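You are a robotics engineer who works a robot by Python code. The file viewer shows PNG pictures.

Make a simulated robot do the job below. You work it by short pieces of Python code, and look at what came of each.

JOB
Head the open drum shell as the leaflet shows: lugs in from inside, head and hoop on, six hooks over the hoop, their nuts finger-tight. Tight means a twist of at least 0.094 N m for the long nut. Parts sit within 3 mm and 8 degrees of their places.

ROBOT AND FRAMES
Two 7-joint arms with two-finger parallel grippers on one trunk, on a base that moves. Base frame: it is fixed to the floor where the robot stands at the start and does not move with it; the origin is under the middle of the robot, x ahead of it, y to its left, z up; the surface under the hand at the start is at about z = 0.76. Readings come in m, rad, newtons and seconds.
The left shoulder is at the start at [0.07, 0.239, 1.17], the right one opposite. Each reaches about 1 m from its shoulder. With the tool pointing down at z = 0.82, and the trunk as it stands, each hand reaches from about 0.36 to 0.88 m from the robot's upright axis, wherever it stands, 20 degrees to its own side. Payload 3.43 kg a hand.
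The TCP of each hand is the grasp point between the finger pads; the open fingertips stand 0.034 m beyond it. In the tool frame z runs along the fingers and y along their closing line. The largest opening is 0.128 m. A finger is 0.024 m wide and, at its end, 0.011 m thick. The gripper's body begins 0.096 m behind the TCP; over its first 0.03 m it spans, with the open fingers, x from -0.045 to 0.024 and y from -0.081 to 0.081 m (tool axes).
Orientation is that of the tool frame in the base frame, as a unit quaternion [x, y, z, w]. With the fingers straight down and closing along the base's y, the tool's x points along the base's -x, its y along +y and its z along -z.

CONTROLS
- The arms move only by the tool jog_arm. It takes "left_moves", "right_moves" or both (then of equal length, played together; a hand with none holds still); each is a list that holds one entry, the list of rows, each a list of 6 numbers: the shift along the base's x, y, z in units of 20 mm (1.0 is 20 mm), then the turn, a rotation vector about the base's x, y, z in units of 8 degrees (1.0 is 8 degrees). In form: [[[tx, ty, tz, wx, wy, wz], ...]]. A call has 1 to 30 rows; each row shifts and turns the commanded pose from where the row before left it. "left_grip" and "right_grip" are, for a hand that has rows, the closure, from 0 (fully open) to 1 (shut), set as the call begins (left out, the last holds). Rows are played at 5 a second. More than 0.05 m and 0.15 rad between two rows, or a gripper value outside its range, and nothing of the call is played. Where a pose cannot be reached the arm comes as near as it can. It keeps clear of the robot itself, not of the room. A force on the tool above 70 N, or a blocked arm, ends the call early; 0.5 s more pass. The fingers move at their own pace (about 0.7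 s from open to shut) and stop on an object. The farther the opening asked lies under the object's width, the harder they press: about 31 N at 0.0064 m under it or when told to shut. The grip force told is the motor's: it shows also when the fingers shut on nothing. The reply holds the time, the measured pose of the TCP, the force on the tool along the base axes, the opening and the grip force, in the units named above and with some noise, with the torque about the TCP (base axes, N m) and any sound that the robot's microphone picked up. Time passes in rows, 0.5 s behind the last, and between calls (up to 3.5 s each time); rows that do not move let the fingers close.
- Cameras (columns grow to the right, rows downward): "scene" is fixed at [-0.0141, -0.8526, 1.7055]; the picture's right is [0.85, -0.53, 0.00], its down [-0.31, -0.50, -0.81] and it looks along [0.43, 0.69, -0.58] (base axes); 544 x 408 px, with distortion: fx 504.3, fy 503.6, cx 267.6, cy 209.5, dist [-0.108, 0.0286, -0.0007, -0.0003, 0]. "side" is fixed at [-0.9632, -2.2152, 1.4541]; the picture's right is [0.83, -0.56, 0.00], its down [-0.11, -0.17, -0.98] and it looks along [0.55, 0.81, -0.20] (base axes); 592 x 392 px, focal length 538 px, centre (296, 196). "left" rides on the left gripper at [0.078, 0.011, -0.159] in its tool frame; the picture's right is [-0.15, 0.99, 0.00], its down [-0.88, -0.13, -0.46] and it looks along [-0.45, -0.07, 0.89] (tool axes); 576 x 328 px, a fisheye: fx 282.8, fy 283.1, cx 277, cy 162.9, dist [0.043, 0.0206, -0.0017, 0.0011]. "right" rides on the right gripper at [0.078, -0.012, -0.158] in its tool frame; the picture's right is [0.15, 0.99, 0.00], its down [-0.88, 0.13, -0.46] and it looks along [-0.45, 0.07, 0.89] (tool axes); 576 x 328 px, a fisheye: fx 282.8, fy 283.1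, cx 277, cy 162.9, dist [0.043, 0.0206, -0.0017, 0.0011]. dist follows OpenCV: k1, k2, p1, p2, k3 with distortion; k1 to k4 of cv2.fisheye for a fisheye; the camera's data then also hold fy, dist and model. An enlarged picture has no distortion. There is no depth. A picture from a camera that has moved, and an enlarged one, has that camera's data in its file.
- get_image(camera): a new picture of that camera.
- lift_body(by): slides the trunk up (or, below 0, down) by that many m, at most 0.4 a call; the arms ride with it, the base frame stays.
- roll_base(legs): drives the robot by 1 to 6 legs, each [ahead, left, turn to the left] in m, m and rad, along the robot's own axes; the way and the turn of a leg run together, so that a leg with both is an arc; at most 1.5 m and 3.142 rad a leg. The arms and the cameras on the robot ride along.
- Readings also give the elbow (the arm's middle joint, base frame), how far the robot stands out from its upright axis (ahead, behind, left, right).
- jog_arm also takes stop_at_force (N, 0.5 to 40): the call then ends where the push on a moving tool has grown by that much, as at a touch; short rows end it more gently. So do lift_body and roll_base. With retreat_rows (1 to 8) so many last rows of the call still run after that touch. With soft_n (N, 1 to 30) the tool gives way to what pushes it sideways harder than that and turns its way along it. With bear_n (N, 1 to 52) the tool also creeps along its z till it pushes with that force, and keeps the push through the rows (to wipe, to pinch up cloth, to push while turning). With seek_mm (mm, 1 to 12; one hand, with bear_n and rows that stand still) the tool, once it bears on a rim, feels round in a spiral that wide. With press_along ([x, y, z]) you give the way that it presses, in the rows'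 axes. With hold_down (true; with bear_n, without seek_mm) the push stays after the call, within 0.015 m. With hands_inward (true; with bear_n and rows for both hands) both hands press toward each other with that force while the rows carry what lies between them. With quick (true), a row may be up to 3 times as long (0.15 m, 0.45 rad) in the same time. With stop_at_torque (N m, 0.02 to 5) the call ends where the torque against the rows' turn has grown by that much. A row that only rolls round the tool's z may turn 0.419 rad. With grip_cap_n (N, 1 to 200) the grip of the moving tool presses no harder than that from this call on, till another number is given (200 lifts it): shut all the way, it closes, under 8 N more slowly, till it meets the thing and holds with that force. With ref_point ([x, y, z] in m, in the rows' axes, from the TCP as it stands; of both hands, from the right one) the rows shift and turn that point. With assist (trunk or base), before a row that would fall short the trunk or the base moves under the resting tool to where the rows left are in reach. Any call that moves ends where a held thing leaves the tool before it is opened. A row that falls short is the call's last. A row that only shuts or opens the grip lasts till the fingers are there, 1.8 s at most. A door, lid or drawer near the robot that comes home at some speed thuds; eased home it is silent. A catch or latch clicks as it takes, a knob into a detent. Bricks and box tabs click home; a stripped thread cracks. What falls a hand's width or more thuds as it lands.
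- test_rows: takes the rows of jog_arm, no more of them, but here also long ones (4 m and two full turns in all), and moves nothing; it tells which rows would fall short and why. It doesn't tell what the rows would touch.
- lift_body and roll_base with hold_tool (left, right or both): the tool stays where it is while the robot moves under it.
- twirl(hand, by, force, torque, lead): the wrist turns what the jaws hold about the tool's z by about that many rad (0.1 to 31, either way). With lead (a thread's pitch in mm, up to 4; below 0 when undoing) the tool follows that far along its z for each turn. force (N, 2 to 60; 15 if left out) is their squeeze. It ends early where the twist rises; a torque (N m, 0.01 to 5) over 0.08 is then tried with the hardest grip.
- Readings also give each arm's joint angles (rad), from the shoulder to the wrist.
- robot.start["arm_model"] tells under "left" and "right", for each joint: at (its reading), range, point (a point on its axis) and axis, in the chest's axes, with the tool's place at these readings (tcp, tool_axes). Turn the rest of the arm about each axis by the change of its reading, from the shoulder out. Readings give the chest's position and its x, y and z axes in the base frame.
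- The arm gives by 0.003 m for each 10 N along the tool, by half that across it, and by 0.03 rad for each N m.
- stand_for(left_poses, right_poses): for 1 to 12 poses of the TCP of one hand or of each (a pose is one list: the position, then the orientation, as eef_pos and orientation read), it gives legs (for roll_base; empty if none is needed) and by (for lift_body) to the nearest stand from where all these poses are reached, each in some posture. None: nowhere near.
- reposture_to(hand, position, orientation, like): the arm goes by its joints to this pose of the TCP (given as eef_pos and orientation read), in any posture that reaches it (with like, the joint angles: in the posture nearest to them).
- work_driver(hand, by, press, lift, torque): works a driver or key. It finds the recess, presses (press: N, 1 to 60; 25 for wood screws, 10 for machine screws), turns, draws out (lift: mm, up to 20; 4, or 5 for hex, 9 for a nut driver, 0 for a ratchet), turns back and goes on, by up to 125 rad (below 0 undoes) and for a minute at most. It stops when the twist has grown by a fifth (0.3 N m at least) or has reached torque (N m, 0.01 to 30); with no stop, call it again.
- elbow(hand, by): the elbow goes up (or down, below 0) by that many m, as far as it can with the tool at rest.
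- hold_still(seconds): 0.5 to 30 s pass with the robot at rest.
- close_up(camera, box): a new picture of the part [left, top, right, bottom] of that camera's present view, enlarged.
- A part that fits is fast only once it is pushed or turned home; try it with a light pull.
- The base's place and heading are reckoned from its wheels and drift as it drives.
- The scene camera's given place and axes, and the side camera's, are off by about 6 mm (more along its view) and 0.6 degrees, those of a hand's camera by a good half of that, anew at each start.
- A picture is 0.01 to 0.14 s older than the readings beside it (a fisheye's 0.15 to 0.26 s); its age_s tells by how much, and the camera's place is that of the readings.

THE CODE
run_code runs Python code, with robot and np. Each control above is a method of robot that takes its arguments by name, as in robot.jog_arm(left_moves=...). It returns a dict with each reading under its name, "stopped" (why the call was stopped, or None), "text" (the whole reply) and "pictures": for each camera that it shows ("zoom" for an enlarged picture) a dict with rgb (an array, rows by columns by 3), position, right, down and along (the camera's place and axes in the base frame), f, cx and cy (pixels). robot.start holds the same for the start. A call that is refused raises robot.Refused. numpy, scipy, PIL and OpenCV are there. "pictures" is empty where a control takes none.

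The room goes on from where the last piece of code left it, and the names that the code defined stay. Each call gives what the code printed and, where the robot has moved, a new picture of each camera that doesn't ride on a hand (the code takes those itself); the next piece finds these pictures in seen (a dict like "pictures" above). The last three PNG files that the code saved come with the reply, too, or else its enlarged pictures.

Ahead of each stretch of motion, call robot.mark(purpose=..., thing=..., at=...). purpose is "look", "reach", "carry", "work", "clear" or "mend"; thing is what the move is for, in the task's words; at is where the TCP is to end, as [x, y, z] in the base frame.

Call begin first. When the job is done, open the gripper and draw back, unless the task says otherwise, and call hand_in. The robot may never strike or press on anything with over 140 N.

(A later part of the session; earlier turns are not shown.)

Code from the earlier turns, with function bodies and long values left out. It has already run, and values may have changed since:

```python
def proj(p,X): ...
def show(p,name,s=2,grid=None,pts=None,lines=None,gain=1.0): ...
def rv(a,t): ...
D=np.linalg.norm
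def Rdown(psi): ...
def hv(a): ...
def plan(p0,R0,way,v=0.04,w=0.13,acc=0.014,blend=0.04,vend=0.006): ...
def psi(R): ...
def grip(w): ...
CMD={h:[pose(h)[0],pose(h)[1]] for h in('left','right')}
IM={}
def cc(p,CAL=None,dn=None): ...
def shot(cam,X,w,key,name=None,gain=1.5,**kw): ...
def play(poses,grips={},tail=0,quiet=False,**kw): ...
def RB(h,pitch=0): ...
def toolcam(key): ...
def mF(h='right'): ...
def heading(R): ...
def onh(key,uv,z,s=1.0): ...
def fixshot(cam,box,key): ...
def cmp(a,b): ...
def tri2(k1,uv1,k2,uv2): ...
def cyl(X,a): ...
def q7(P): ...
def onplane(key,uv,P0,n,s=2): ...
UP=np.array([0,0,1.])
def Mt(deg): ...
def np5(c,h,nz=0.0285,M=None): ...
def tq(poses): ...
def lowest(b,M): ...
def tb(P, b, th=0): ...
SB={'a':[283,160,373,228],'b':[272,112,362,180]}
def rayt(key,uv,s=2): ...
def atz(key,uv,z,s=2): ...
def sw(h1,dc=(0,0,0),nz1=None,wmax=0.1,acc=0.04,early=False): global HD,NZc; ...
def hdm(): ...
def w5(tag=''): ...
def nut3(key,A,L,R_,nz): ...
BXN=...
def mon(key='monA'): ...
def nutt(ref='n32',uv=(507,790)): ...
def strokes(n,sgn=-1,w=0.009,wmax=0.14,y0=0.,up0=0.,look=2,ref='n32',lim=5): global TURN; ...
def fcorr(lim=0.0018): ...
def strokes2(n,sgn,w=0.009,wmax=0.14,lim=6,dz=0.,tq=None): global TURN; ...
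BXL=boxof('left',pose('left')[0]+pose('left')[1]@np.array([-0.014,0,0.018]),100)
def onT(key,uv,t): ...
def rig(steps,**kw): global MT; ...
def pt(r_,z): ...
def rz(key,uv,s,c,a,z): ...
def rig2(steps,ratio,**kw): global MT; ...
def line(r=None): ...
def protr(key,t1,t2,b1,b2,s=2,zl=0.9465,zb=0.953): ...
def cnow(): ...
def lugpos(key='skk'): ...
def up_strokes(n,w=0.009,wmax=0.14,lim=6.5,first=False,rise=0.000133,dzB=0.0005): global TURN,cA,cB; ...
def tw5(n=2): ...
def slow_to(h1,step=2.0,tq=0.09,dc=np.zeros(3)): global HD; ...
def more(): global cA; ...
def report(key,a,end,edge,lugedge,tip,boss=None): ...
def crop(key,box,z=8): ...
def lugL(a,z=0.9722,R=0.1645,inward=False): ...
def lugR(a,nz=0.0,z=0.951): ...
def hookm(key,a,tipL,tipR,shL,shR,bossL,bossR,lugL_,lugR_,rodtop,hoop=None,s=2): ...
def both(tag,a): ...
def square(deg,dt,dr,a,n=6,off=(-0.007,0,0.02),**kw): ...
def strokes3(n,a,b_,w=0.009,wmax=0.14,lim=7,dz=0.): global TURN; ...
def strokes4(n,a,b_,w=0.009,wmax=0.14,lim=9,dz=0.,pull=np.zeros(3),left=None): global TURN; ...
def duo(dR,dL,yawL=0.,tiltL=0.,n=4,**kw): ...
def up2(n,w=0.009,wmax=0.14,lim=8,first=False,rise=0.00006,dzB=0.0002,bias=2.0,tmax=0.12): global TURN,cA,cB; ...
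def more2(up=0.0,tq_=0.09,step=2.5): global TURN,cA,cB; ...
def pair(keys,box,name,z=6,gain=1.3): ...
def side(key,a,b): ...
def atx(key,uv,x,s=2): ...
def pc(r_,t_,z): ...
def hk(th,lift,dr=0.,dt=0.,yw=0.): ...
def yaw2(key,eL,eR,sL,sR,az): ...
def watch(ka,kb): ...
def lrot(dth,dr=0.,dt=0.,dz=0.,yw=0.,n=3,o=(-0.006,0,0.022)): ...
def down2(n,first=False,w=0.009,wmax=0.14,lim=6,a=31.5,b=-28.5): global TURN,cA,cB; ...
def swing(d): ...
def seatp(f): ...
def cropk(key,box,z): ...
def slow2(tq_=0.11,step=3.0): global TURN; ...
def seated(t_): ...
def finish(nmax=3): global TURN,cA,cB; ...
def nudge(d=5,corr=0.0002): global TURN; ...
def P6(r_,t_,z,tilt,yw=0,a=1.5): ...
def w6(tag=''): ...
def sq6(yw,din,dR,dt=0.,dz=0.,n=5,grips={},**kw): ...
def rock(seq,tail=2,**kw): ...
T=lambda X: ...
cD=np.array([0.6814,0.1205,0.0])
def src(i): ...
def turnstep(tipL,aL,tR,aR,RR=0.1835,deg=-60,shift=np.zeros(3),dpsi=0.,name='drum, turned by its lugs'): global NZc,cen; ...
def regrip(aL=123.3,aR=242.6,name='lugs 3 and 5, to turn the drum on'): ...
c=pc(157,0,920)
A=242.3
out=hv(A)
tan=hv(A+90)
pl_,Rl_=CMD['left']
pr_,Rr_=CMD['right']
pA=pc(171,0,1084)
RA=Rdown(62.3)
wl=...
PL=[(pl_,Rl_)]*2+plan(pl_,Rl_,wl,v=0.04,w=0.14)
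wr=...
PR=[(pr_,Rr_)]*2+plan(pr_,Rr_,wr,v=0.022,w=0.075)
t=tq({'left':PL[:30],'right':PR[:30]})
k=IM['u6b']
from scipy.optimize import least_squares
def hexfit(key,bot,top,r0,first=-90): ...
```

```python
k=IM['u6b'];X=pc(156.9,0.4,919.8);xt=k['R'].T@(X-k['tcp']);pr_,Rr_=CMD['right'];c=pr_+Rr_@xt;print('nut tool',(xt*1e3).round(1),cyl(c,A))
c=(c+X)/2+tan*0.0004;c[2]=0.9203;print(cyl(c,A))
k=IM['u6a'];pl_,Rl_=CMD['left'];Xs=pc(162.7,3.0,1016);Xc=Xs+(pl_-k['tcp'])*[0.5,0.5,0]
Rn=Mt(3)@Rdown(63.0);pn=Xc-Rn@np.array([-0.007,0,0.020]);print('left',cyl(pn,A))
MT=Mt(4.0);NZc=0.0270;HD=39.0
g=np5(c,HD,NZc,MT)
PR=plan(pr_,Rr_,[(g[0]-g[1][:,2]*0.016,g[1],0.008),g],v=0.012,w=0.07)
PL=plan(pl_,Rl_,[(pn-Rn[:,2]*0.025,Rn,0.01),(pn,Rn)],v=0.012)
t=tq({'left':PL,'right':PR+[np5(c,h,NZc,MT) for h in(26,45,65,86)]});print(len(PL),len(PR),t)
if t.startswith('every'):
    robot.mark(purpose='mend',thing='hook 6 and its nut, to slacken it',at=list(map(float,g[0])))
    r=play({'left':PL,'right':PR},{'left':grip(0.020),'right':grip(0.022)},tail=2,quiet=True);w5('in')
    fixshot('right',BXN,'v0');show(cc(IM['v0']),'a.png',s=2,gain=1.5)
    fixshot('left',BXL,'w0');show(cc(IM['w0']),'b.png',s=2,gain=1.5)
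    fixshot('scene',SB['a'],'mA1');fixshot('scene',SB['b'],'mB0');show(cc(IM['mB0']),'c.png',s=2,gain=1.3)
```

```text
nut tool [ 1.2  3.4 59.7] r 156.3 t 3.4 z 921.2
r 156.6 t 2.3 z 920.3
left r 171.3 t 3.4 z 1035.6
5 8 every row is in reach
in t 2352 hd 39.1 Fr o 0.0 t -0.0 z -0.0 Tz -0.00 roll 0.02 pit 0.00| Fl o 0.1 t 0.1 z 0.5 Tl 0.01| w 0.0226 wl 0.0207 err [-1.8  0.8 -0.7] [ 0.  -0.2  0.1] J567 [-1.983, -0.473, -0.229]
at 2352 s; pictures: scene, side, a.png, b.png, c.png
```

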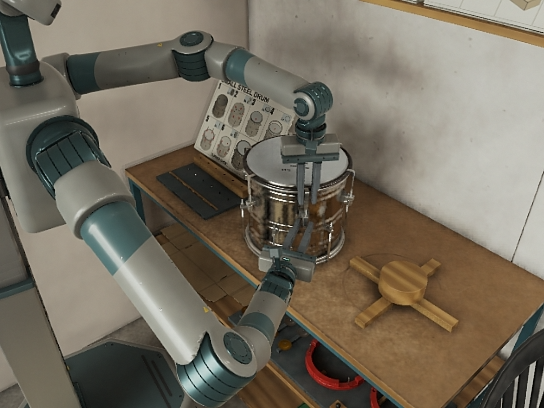

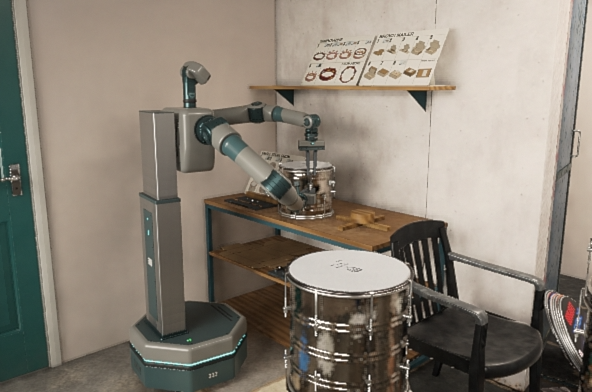

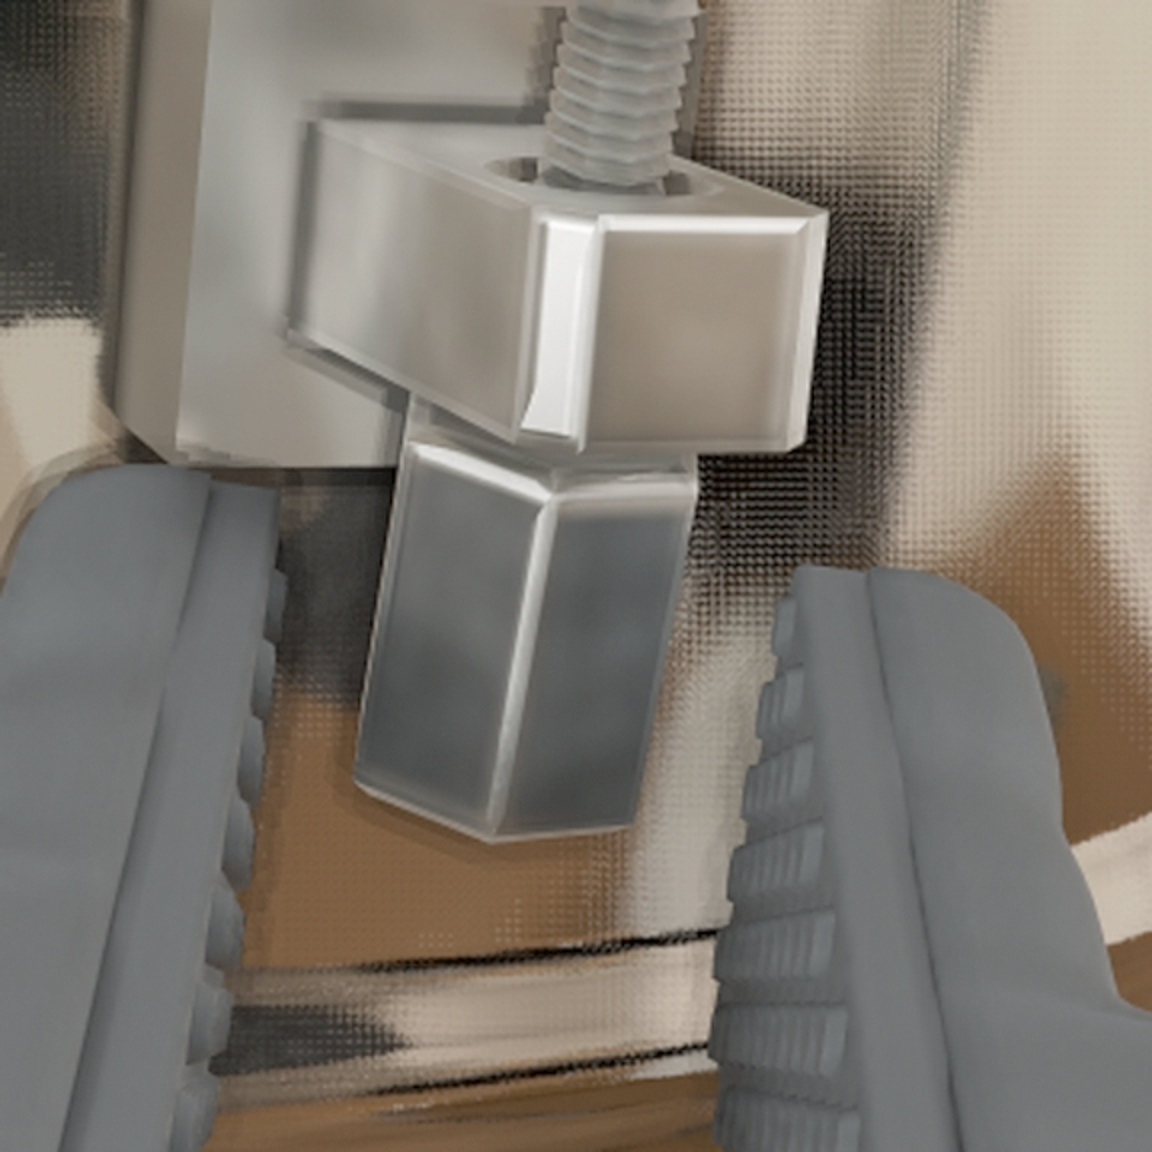

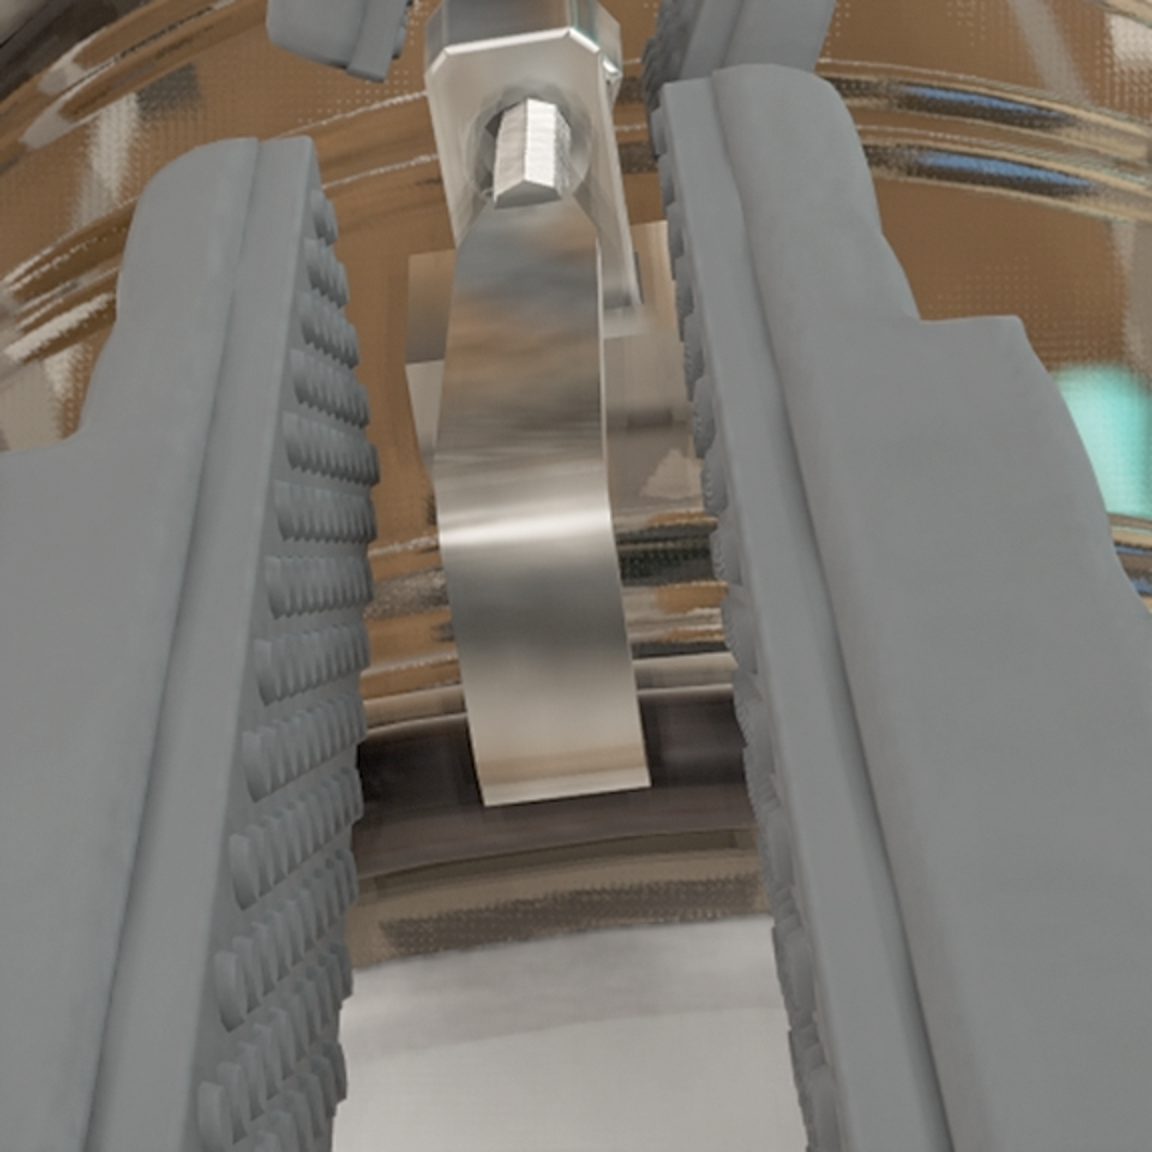

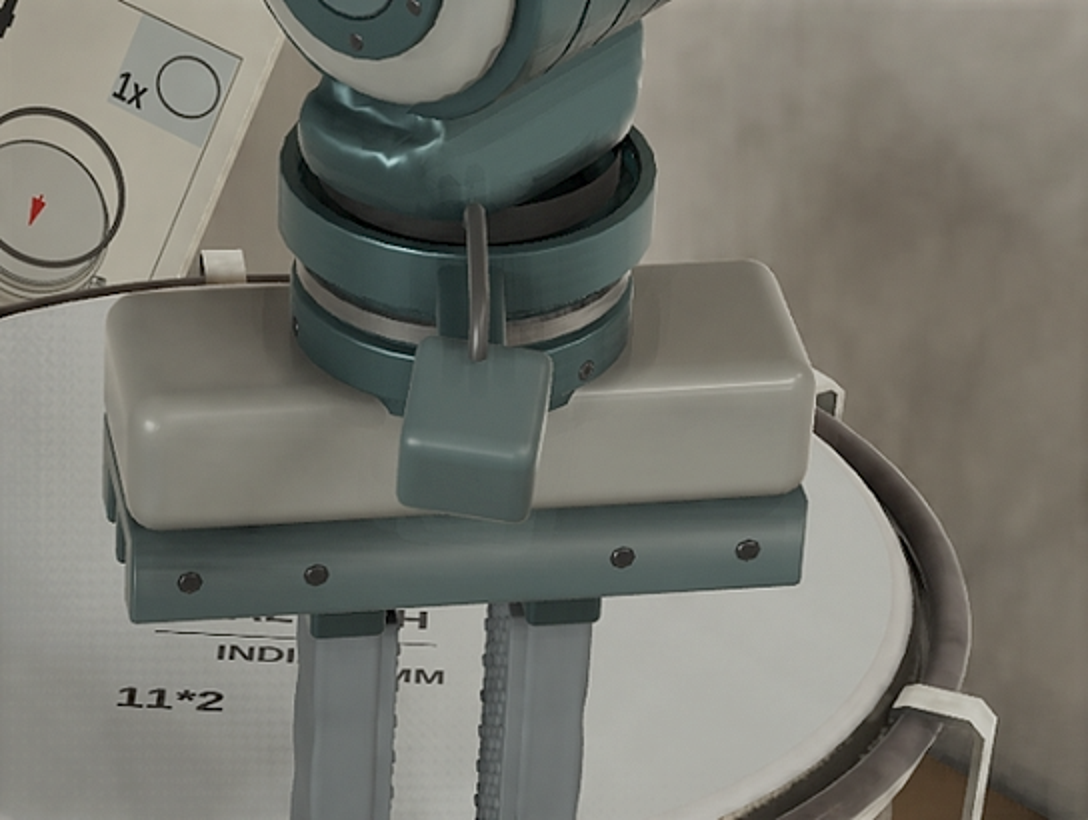

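```python
x_,y_=nut3('v0',(492,843),(354,783),(635,825),NZc)
k=IM['v0'];kl=IM['w0']
for n_,a,b in[('tip CW',(603,216),(569,28)),('tip CCW',(812,220),(443,47))]:
    X,e=tri2('v0',a,'w0',b);print(n_,cyl(X,A),'%.1f'%(e*1e3),'toolR',(k['R'].T@(X-k['tcp'])*1e3).round(1),'toolL',(kl['R'].T@(X-kl['tcp'])*1e3).round(1))
for nz in(0.025,0.027,0.029): nut3('v0',(492,843),(354,783),(635,825),nz)
for nme,uv,z in[('shL',(441,545),0.0075),('shR',(611,525),0.0075),('endL',(485,806),0.0095),('endR',(650,785),0.0095),('strap low L',(457,262),0.057),('strap low R',(597,245),0.057)]:
    X=atz('w0',uv,z);print(nme,(X*1e3).round(1),cyl(kl['tcp']+kl['R']@X,A))
print('L',cyl(kl['tcp'],A),cyl(CMD['left'][0],A),psi(kl['R']),'R',cyl(k['tcp'],A),cyl(CMD['right'][0],A))
```

```text
v0 x 1.9 y -0.6 AF 12.85 front y -0.5
tip CW r 165.6 t -2.6 z 949.8 2.4 toolR [30.5  1.4 20. ] toolL [ 0.   6.4 84.7]
tip CCW r 165.2 t 7.4 z 949.7 2.5 toolR [30.4 10.5 24.2] toolL [-0.1 -3.6 84.8]
v0 x 2.8 y -0.7 AF 12.70 front y -0.6
v0 x 1.9 y -0.6 AF 12.85 front y -0.5
v0 x 1.0 y -0.5 AF 12.99 front y -0.4
shL [-5.1 -5.2  7.5] r 164.2 t 8.2 z 1027.2
shR [-5.3  4.6  7.5] r 164.3 t -1.7 z 1027.1
endL [-23.9  -5.4   9.5] r 145.4 t 7.9 z 1026.2
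endR [-23.9   4.7   9.5] r 145.6 t -2.2 z 1026.1
strap low L [-6.8 -4.6 57. ] r 159.9 t 8.0 z 977.8
strap low R [-7.   5.5 57. ] r 160.0 t -2.1 z 977.7
L r 169.8 t 3.0 z 1034.4 r 171.3 t 3.4 z 1035.6 63.670983215484085 R r 181.2 t -11.7 z 918.1 r 181.3 t -8.4 z 918.6
at 2352 s; pictures: none, as the robot has not moved
```

```python
p,R=CMD['right'];pl_,Rl_=CMD['left']
c39=p+R@np.array([0.0,-0.0006,0.0278]);print(cyl(c39,A))
c26=c39-tan*0.0002;c86=c39+tan*0.0012+out*0.0002
TURN=0
r=play({'left':[(pl_,Rl_)]*3,'right':[np5(c39,39,NZc,MT)]*3},{'left':1.0,'right':1.0},quiet=True);w5('shut')
if 0.008<r['left_gripper_width']<0.0105 and 0.0115<r['right_gripper_width']<0.0134:
    r=play({'right':sw(26,dc=c26-cnow(),wmax=0.05)},quiet=True);TURN-=13;w5('%d'%TURN)
    fixshot('right',BXN,'v1')
    if not r['stopped'] and D(mF())<8 and r['right_gripper_width']<0.0133:
        r=play({'right':[tuple(CMD['right'])]+sw(86,dc=c86-cnow(),wmax=0.14,acc=0.06)},{'right':grip(0.020)},quiet=True);w5('back')
    fixshot('right',BXN,'v2');show(cc(IM['v2']),'a.png',s=2,gain=1.5);show(cc(IM['v1']),'c.png',s=1.2,gain=1.5)
    fixshot('left',BXL,'w1');pair(['w0','w1'],(180,0,360,460),'b.png',z=2,gain=1.5)
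```

```text
r 155.6 t 2.1 z 920.4
shut t 2353 hd 39.1 Fr o 1.4 t -2.0 z 1.3 Tz -0.04 roll 0.05 pit 0.02| Fl o -0.7 t 1.7 z 0.2 Tl -0.02| w 0.0122 wl 0.0092 err [-2.  -0.2 -0.8] [ 0.2 -0.1  0.1] J567 [-1.983, -0.473, -0.227] 
-13 t 2355 hd 26.9 Fr o 4.4 t 1.4 z 0.5 Tz 0.60 roll 0.10 pit 0.13| Fl o -2.0 t 0.6 z 0.5 Tl -0.08| w 0.0125 wl 0.0089 err [-1.6 -0.4 -0.4] [ 0.2 -0.2  0.9] J567 [-1.447, -0.487, -0.859] 
back t 2358 hd 86.0 Fr o 0.8 t 0.4 z -0.5 Tz 0.03 roll 0.01 pit -0.01| Fl o -2.4 t -3.2 z 1.1 Tl 0.08| w 0.0205 wl 0.0089 err [-2.2  0.8 -0.4] [ 0.2 -0.1  0. ] J567 [-2.861, -1.29, 0.784]
at 2358 s; pictures: scene, side, a.png, c.png, b.png
```

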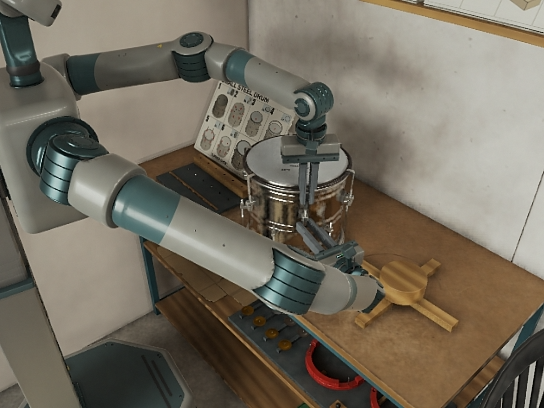

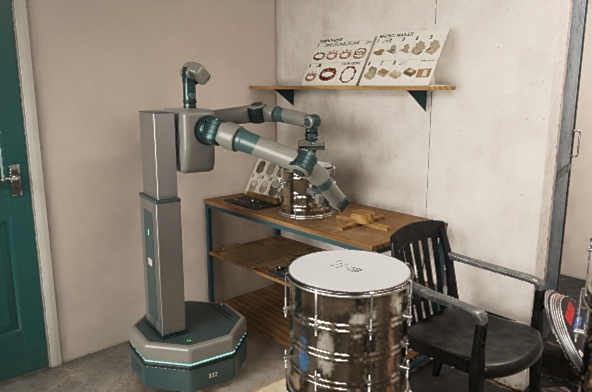

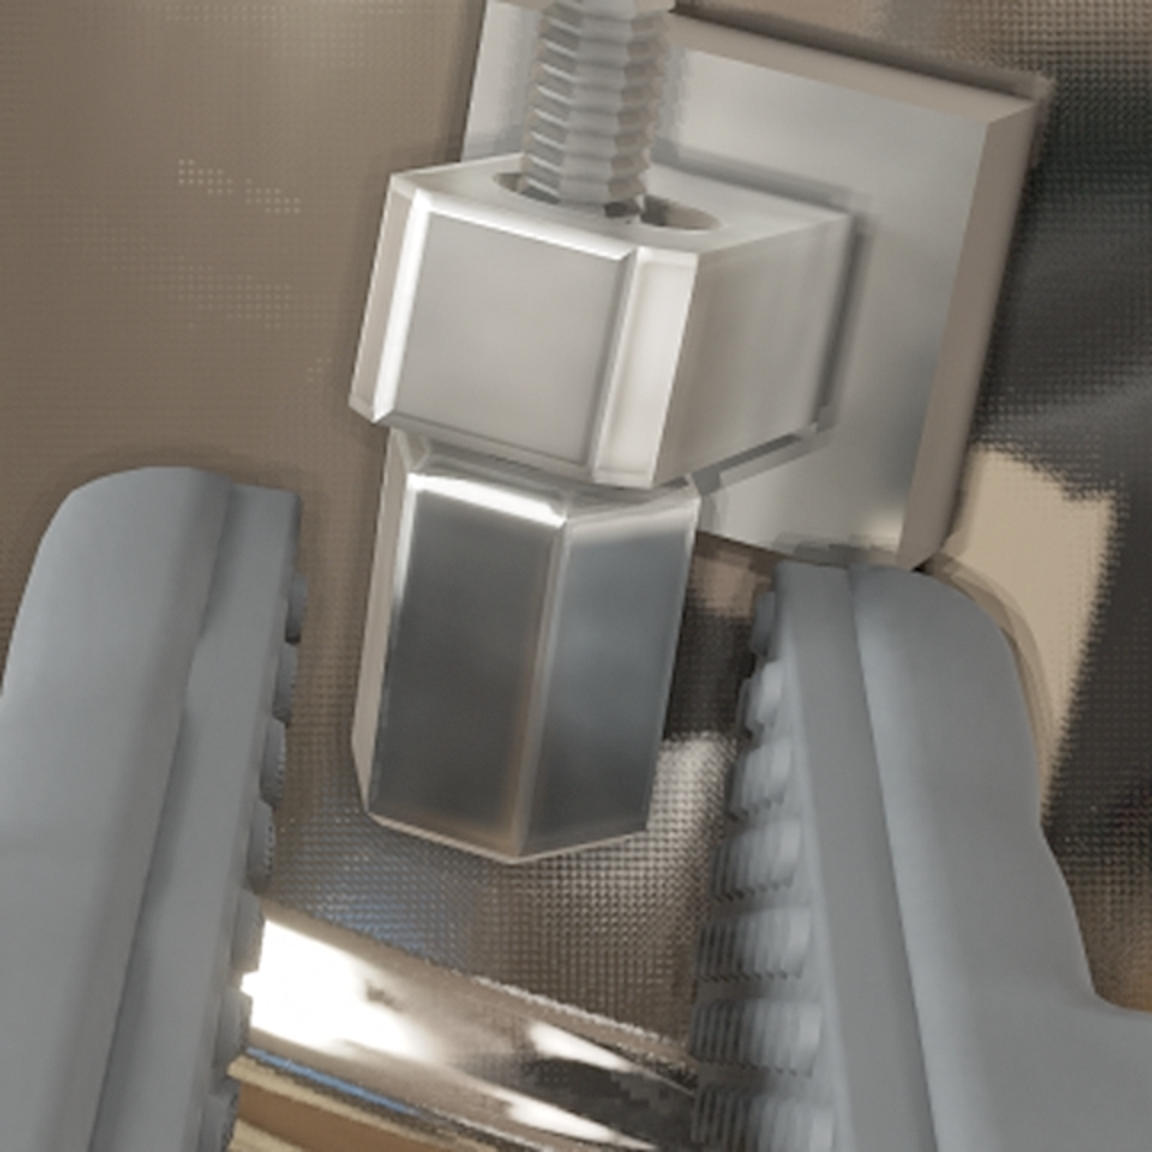

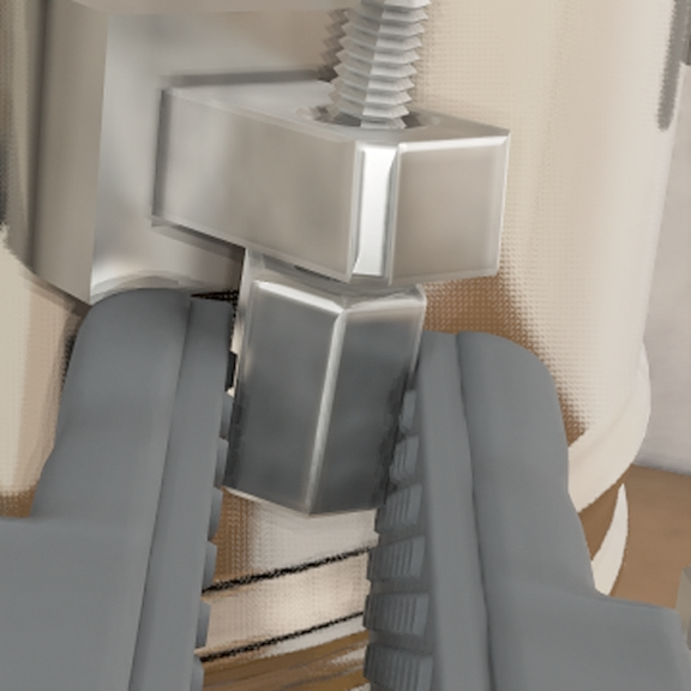

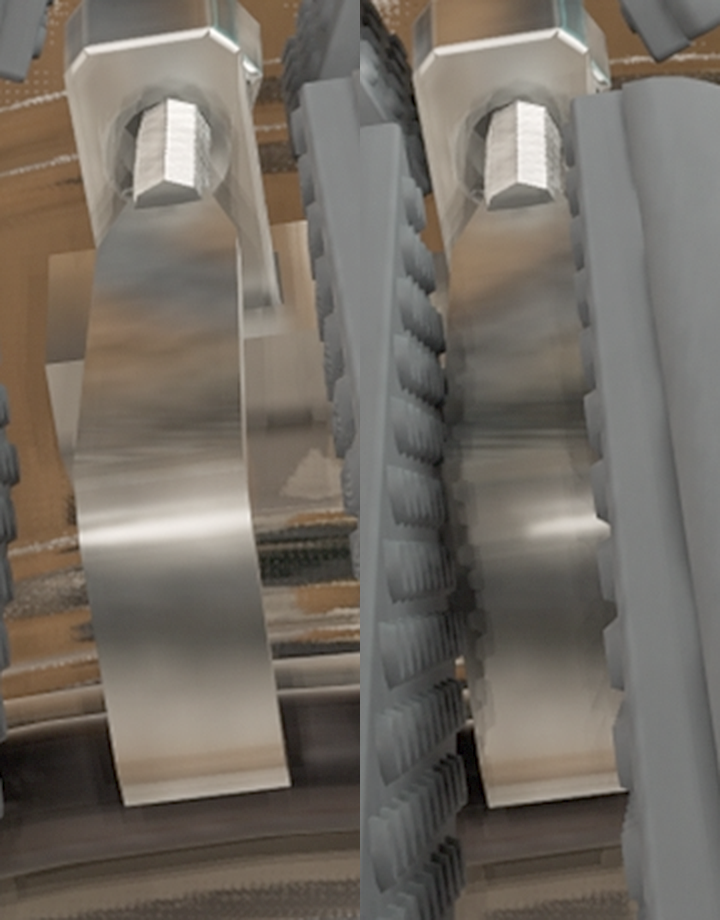

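```python
def hexT(key,bot,top,nz,first=-90):
    """hexagon fitted in the tool frame: x of its bottom, y, angle (deg, + = ccw from a corner toward the hand)"""
    cam=toolcam(key)
    def pts(q):
        P=[]
        for n_,dx in((len(bot),0),(len(top),15.6)):
            for i in range(n_):
                a=np.radians(q[3]+first+60*i);P.append([q[0]+dx,q[1]+7.35*np.sin(a)+q[4]*dx,q[2]-7.35*np.cos(a)+q[5]*dx])
        return (proj(cam,np.array(P)*1e-3)+.5)*2-.5
    f=lambda q:np.r_[(pts(q)-np.array(bot+top)).ravel()/3,(q[2]-nz*1e3)/0.7,q[4]/0.05,q[5]/0.03]
    s=least_squares(f,[1,0,nz*1e3,0,0,0]);print(key,'x y z phi',s.x.round(2),np.abs(s.fun).max().round(1));return s.x
hexT('v0',[(354,783),(492,843),(635,825)],[(408,447),(548,503),(697,490)],0.028,first=-60)
hexT('v2',[(352,745),(368,815),(512,863),(648,830)],[(394,425),(412,480),(562,522),(698,503)],0.028,first=-120)
k=IM['v2'];kl=IM['w1']
for n_,a,b in[('tip CW',(420,190),(565,27)),('tip CCW',(637,250),(437,46))]:
    X,e=tri2('v2',a,'w1',b);print(n_,cyl(X,A),'%.1f'%(e*1e3),'toolR',(k['R'].T@(X-k['tcp'])*1e3).round(1),'toolL',(kl['R'].T@(X-kl['tcp'])*1e3).round(1))
```

```text
v0 x y z phi [ 2.12 -0.36 27.15 -1.58  0.02  0.06] 2.1
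v2 x y z phi [ 1.21 -0.34 27.3   7.91 -0.    0.05] 2.0
tip CW r 166.4 t -2.8 z 949.9 0.7 toolR [30.2 -7.1 21.5] toolL [ 1.   5.3 84.3]
tip CCW r 166.2 t 7.2 z 949.8 1.0 toolR [30.1  2.2 17.7] toolL [ 1.  -4.7 84.5]
at 2358 s; pictures: none, as the robot has not moved
```

```python
p,R=CMD['right'];c86=cnow()+R[:,1]*(-0.0002)+R[:,2]*0.0003-UP*0.0005
r=play({'right':sw(86.01,dc=c86-cnow(),nz1=0.0245)*2},quiet=True);w5('deep')
r=play({'right':[tuple(CMD['right'])]*2+sw(76,wmax=0.05)},{'right':1.0},quiet=True);TURN-=10;w5('%d'%TURN)
fixshot('right',BXN,'v3')
if r['right_gripper_width']<0.0131:
    r=play({'right':sw(64,wmax=0.05)},quiet=True);TURN-=12;w5('%d'%TURN)
fixshot('right',BXN,'v4');pair(['v3','v4'],(120,60,460,480),'a.png',z=2,gain=1.5)
fixshot('left',BXL,'w2');pair(['w1','w2'],(180,0,360,460),'b.png',z=2,gain=1.5)
print(r['right_gripper_force'])
```

```text
deep t 2359 hd 86.0 Fr o 0.2 t 0.0 z 0.8 Tz -0.02 roll -0.04 pit 0.00| Fl o -1.7 t -3.2 z 0.3 Tl 0.09| w 0.0205 wl 0.0089 err [-1.6  1.5 -1. ] [ 0.2 -0.1  0. ] J567 [-2.845, -1.292, 0.766] 
-23 t 2361 hd 76.8 Fr o 2.1 t -1.8 z 0.1 Tz 0.26 roll 0.00 pit 0.09| Fl o -1.2 t -2.7 z -0.5 Tl -0.02| w 0.0127 wl 0.0089 err [-2.5  0.6 -0.7] [ 0.1 -0.2  0.8] J567 [-2.653, -1.127, 0.607] 
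-35 t 2363 hd 64.8 Fr o 1.6 t -1.9 z 0.7 Tz 0.24 roll 0.07 pit 0.06| Fl o -1.9 t -2.0 z 0.4 Tl -0.04| w 0.0127 wl 0.0089 err [-1.4  0.6 -1.2] [ 0.1 -0.2  0.8] J567 [-2.471, -0.918, 0.421] 
31.0
at 2363 s; pictures: scene, side, a.png, b.png
```

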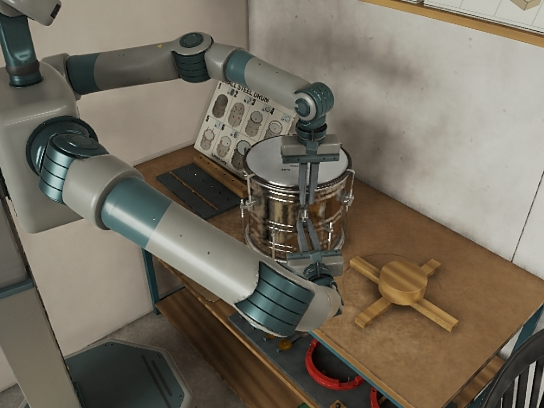

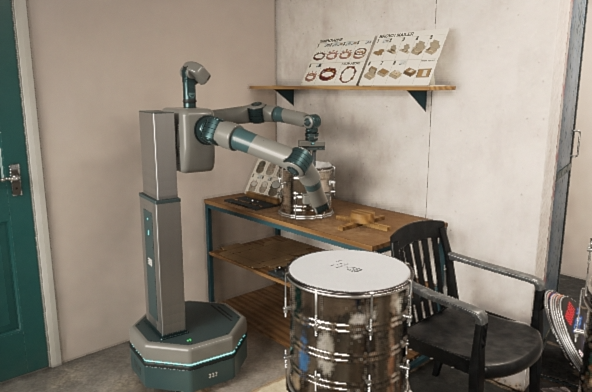

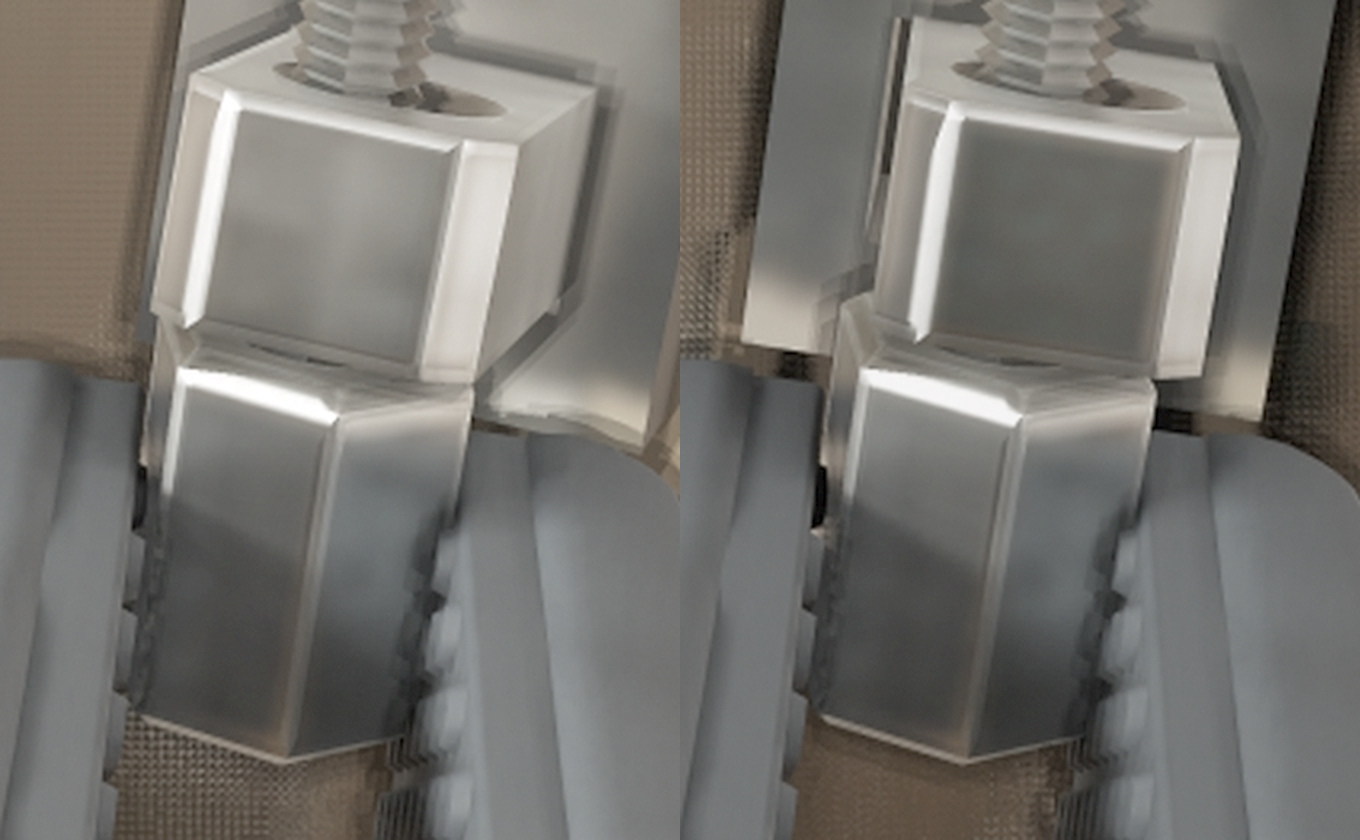

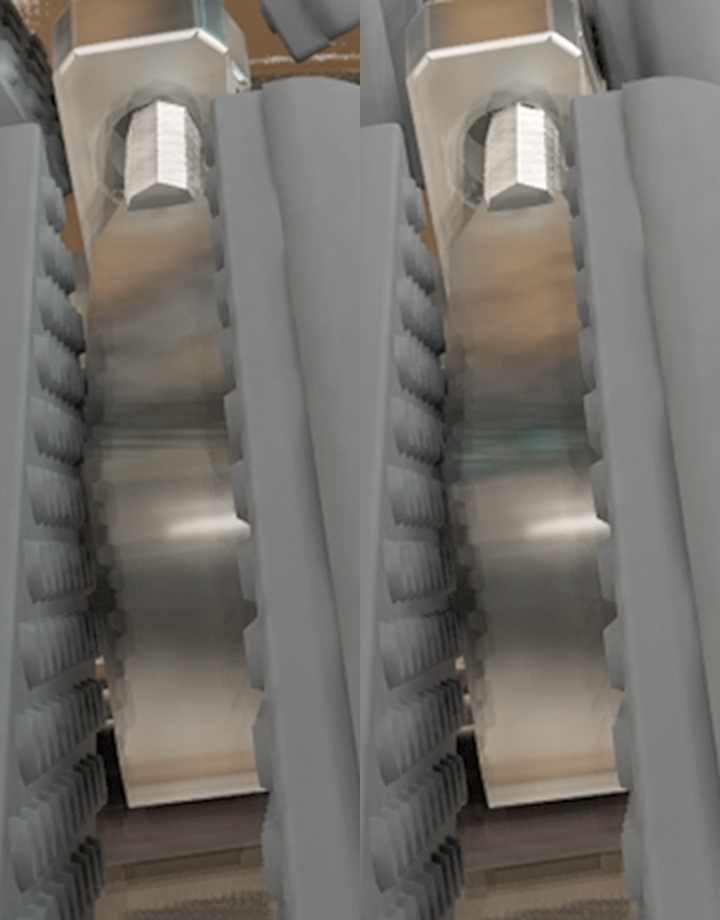

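```python
cA=c86-UP*0.0008;cB=c26-UP*0.0014+out*0.0006
cM=cA+(cB-cA)*(86-64)/60
r=play({'right':[tuple(CMD['right'])]+sw(64.5,dc=cM-cnow(),nz1=0.0278)*2},{'right':grip(0.017)},quiet=True)
r=play({'right':[tuple(CMD['right'])]+sw(26,dc=cB-cnow(),wmax=0.11,acc=0.05)},{'right':1.0},quiet=True);TURN-=38;w5('%d'%TURN)
if not r['stopped'] and D(mF())<6 and r['right_gripper_width']<0.0133:
    print(down2(2,w=0.0,a=86,b=26));line()
fixshot('right',BXN,'v5');show(cc(IM['v5']),'a.png',s=1.5,gain=1.5)
fixshot('left',BXL,'w3');pair(['w1','w2','w3'],(180,0,360,460),'b.png',z=2,gain=1.5)
```

```text
-73 t 2366 hd 26.3 Fr o -1.5 t -0.2 z 0.6 Tz 0.07 roll 0.26 pit 0.09| Fl o -0.0 t -1.0 z 0.6 Tl -0.02| w 0.0132 wl 0.0089 err [-0.3  0.8  0.9] [0.7 0.2 0.4] J567 [-1.363, -0.86, -0.775] 
-133 t 2372 hd 26.4 Fr o -3.6 t 0.9 z 0.4 Tz 0.08 roll 0.20 pit -0.06| Fl o 0.5 t 0.8 z 1.3 Tl -0.08| w 0.0124 wl 0.0089 err [-0.5  1.3 -0.6] [ 0.5 -0.1  0.4] J567 [-1.361, -0.869, -0.778] 
-193 t 2378 hd 26.3 Fr o -3.5 t 2.9 z 0.6 Tz 0.06 roll 0.25 pit -0.08| Fl o 2.2 t -0.7 z 0.7 Tl -0.05| w 0.0120 wl 0.0089 err [-1.3  1.2 -0.7] [0.3 0.2 0.4] J567 [-1.358, -0.857, -0.782] 
True
sum out -1.4 tan 2.2 z 1.3 | M 0.220 -> at claw 2.5, at lug -3.9
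at 2378 s; pictures: scene, side, a.png, b.png
```

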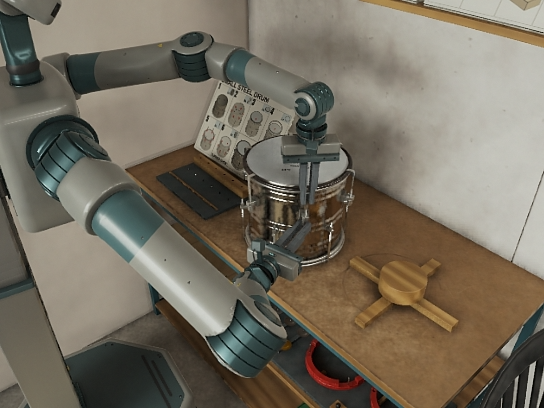

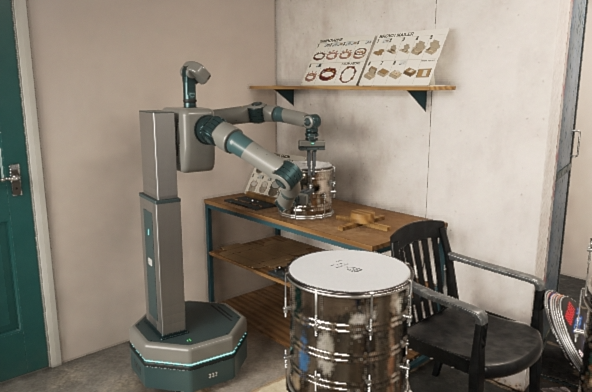

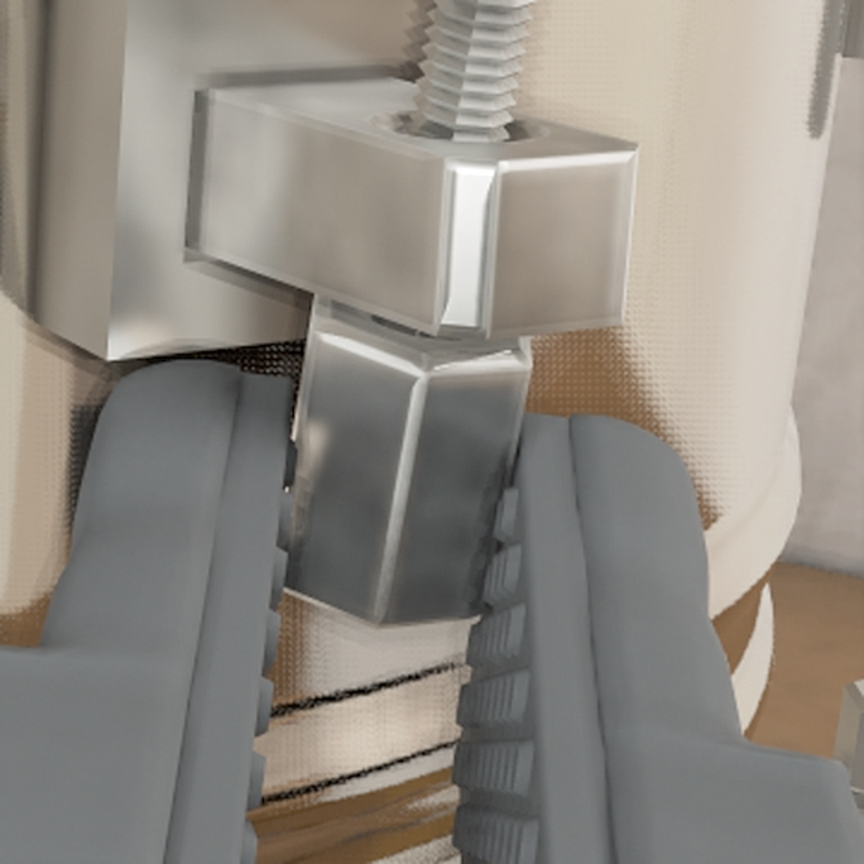

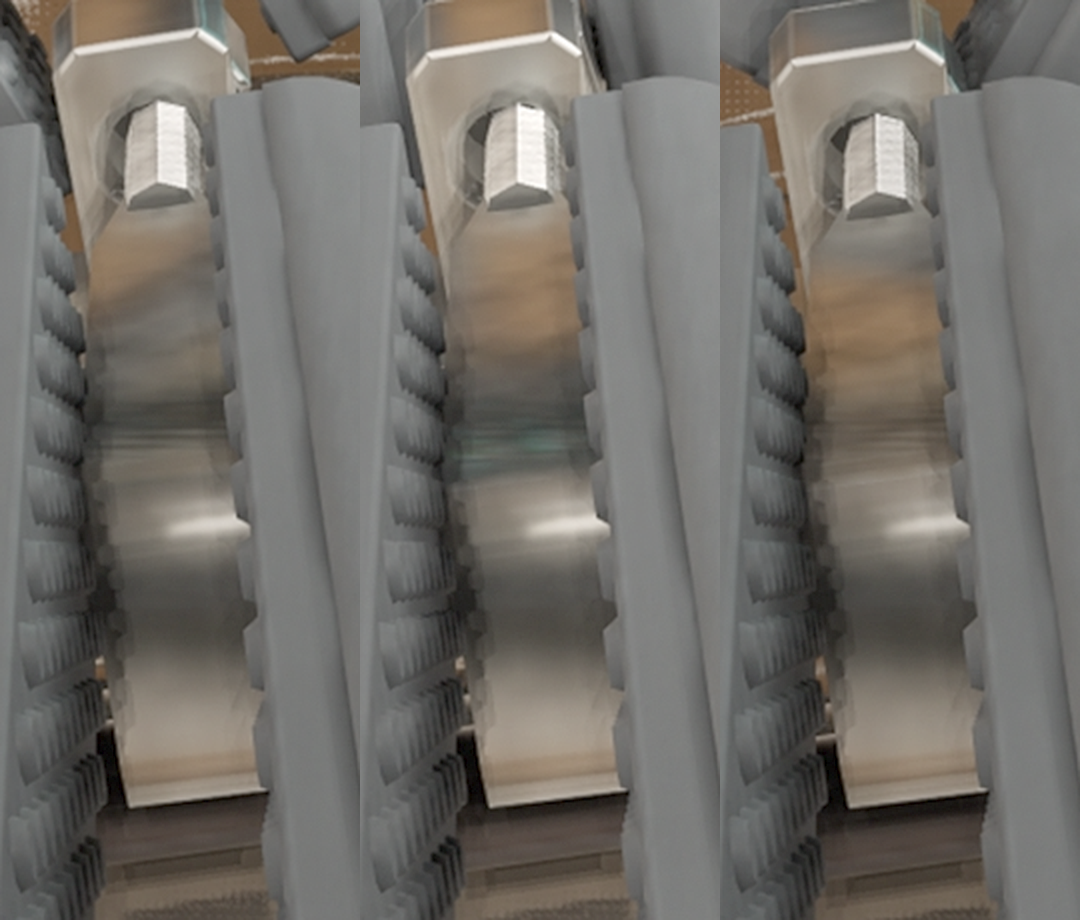

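```python
def down3(n,dth=-0.5,dr=-0.3,w=0.006,lim=8,fL=9):
    global TURN,cA,cB
    for k in range(n):
        r=play({'right':[tuple(CMD['right'])]+sw(86,dc=cA-cnow(),wmax=0.145,acc=0.075)},{'right':grip(0.020)},quiet=True)
        if r['stopped'] or D(mF())>4: w5('back');return False
        cA=cA-UP*0.0001;cB=cB-UP*0.0001
        P={'right':[tuple(CMD['right'])]+sw(26,dc=cB-cnow(),wmax=0.145,acc=0.075)}
        if mF('left')@out<fL-3: P['left']=lrot(dth,dr=dr,n=5)
        r=play(P,{'right':grip(w)},quiet=True);TURN-=60;w5('%d'%TURN);line()
        if r['stopped'] or D(mF())>lim or D(mF('left'))>fL+4 or not 0.011<r['right_gripper_width']<0.0134: return False
    return True
cB=cB+tan*0.0004
print(down3(4))
fixshot('right',BXN,'v6');pair(['v5','v6'],(100,20,460,460),'a.png',z=2,gain=1.5)
fixshot('left',BXL,'w4');pair(['w1','w3','w4'],(180,0,360,520),'b.png',z=2,gain=1.5)
```

```text
-253 t 2385 hd 26.2 Fr o -1.5 t 2.7 z 1.0 Tz 0.01 roll 0.19 pit -0.12| Fl o 1.6 t 0.3 z 0.4 Tl -0.03| w 0.0120 wl 0.0089 err [-0.1  0.3  0.1] [0.5 0.1 0.2] J567 [-1.356, -0.873, -0.777] 
sum out 0.0 tan 3.0 z 1.4 | M 0.145 -> at claw 1.5, at lug -1.5
-313 t 2390 hd 26.2 Fr o -3.9 t 2.3 z 0.4 Tz 0.01 roll 0.18 pit -0.14| Fl o 4.3 t -0.4 z 1.4 Tl -0.07| w 0.0124 wl 0.0089 err [ 0.7  1.5 -0.4] [ 0.2 -0.   0.2] J567 [-1.361, -0.846, -0.791] 
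sum out 0.3 tan 2.0 z 1.8 | M 0.341 -> at claw 3.9, at lug -3.6
-373 t 2396 hd 26.4 Fr o -1.2 t 2.5 z -0.4 Tz 0.02 roll 0.16 pit -0.14| Fl o 2.6 t -0.2 z 1.3 Tl -0.09| w 0.0122 wl 0.0089 err [-0.   0.7 -0.1] [0.3 0.1 0.4] J567 [-1.367, -0.843, -0.78] 
sum out 1.4 tan 2.3 z 0.9 | M 0.086 -> at claw 0.9, at lug 0.5
-433 t 2402 hd 26.4 Fr o -3.2 t 2.8 z 2.0 Tz 0.04 roll 0.14 pit -0.11| Fl o 4.4 t -0.4 z 0.3 Tl -0.07| w 0.0124 wl 0.0089 err [-0.2  1.4 -0.3] [0.3 0.1 0.4] J567 [-1.363, -0.862, -0.778] 
sum out 1.2 tan 2.4 z 2.3 | M 0.278 -> at claw 3.0, at lug -1.8
True
at 2402 s; pictures: scene, side, a.png, b.png
```

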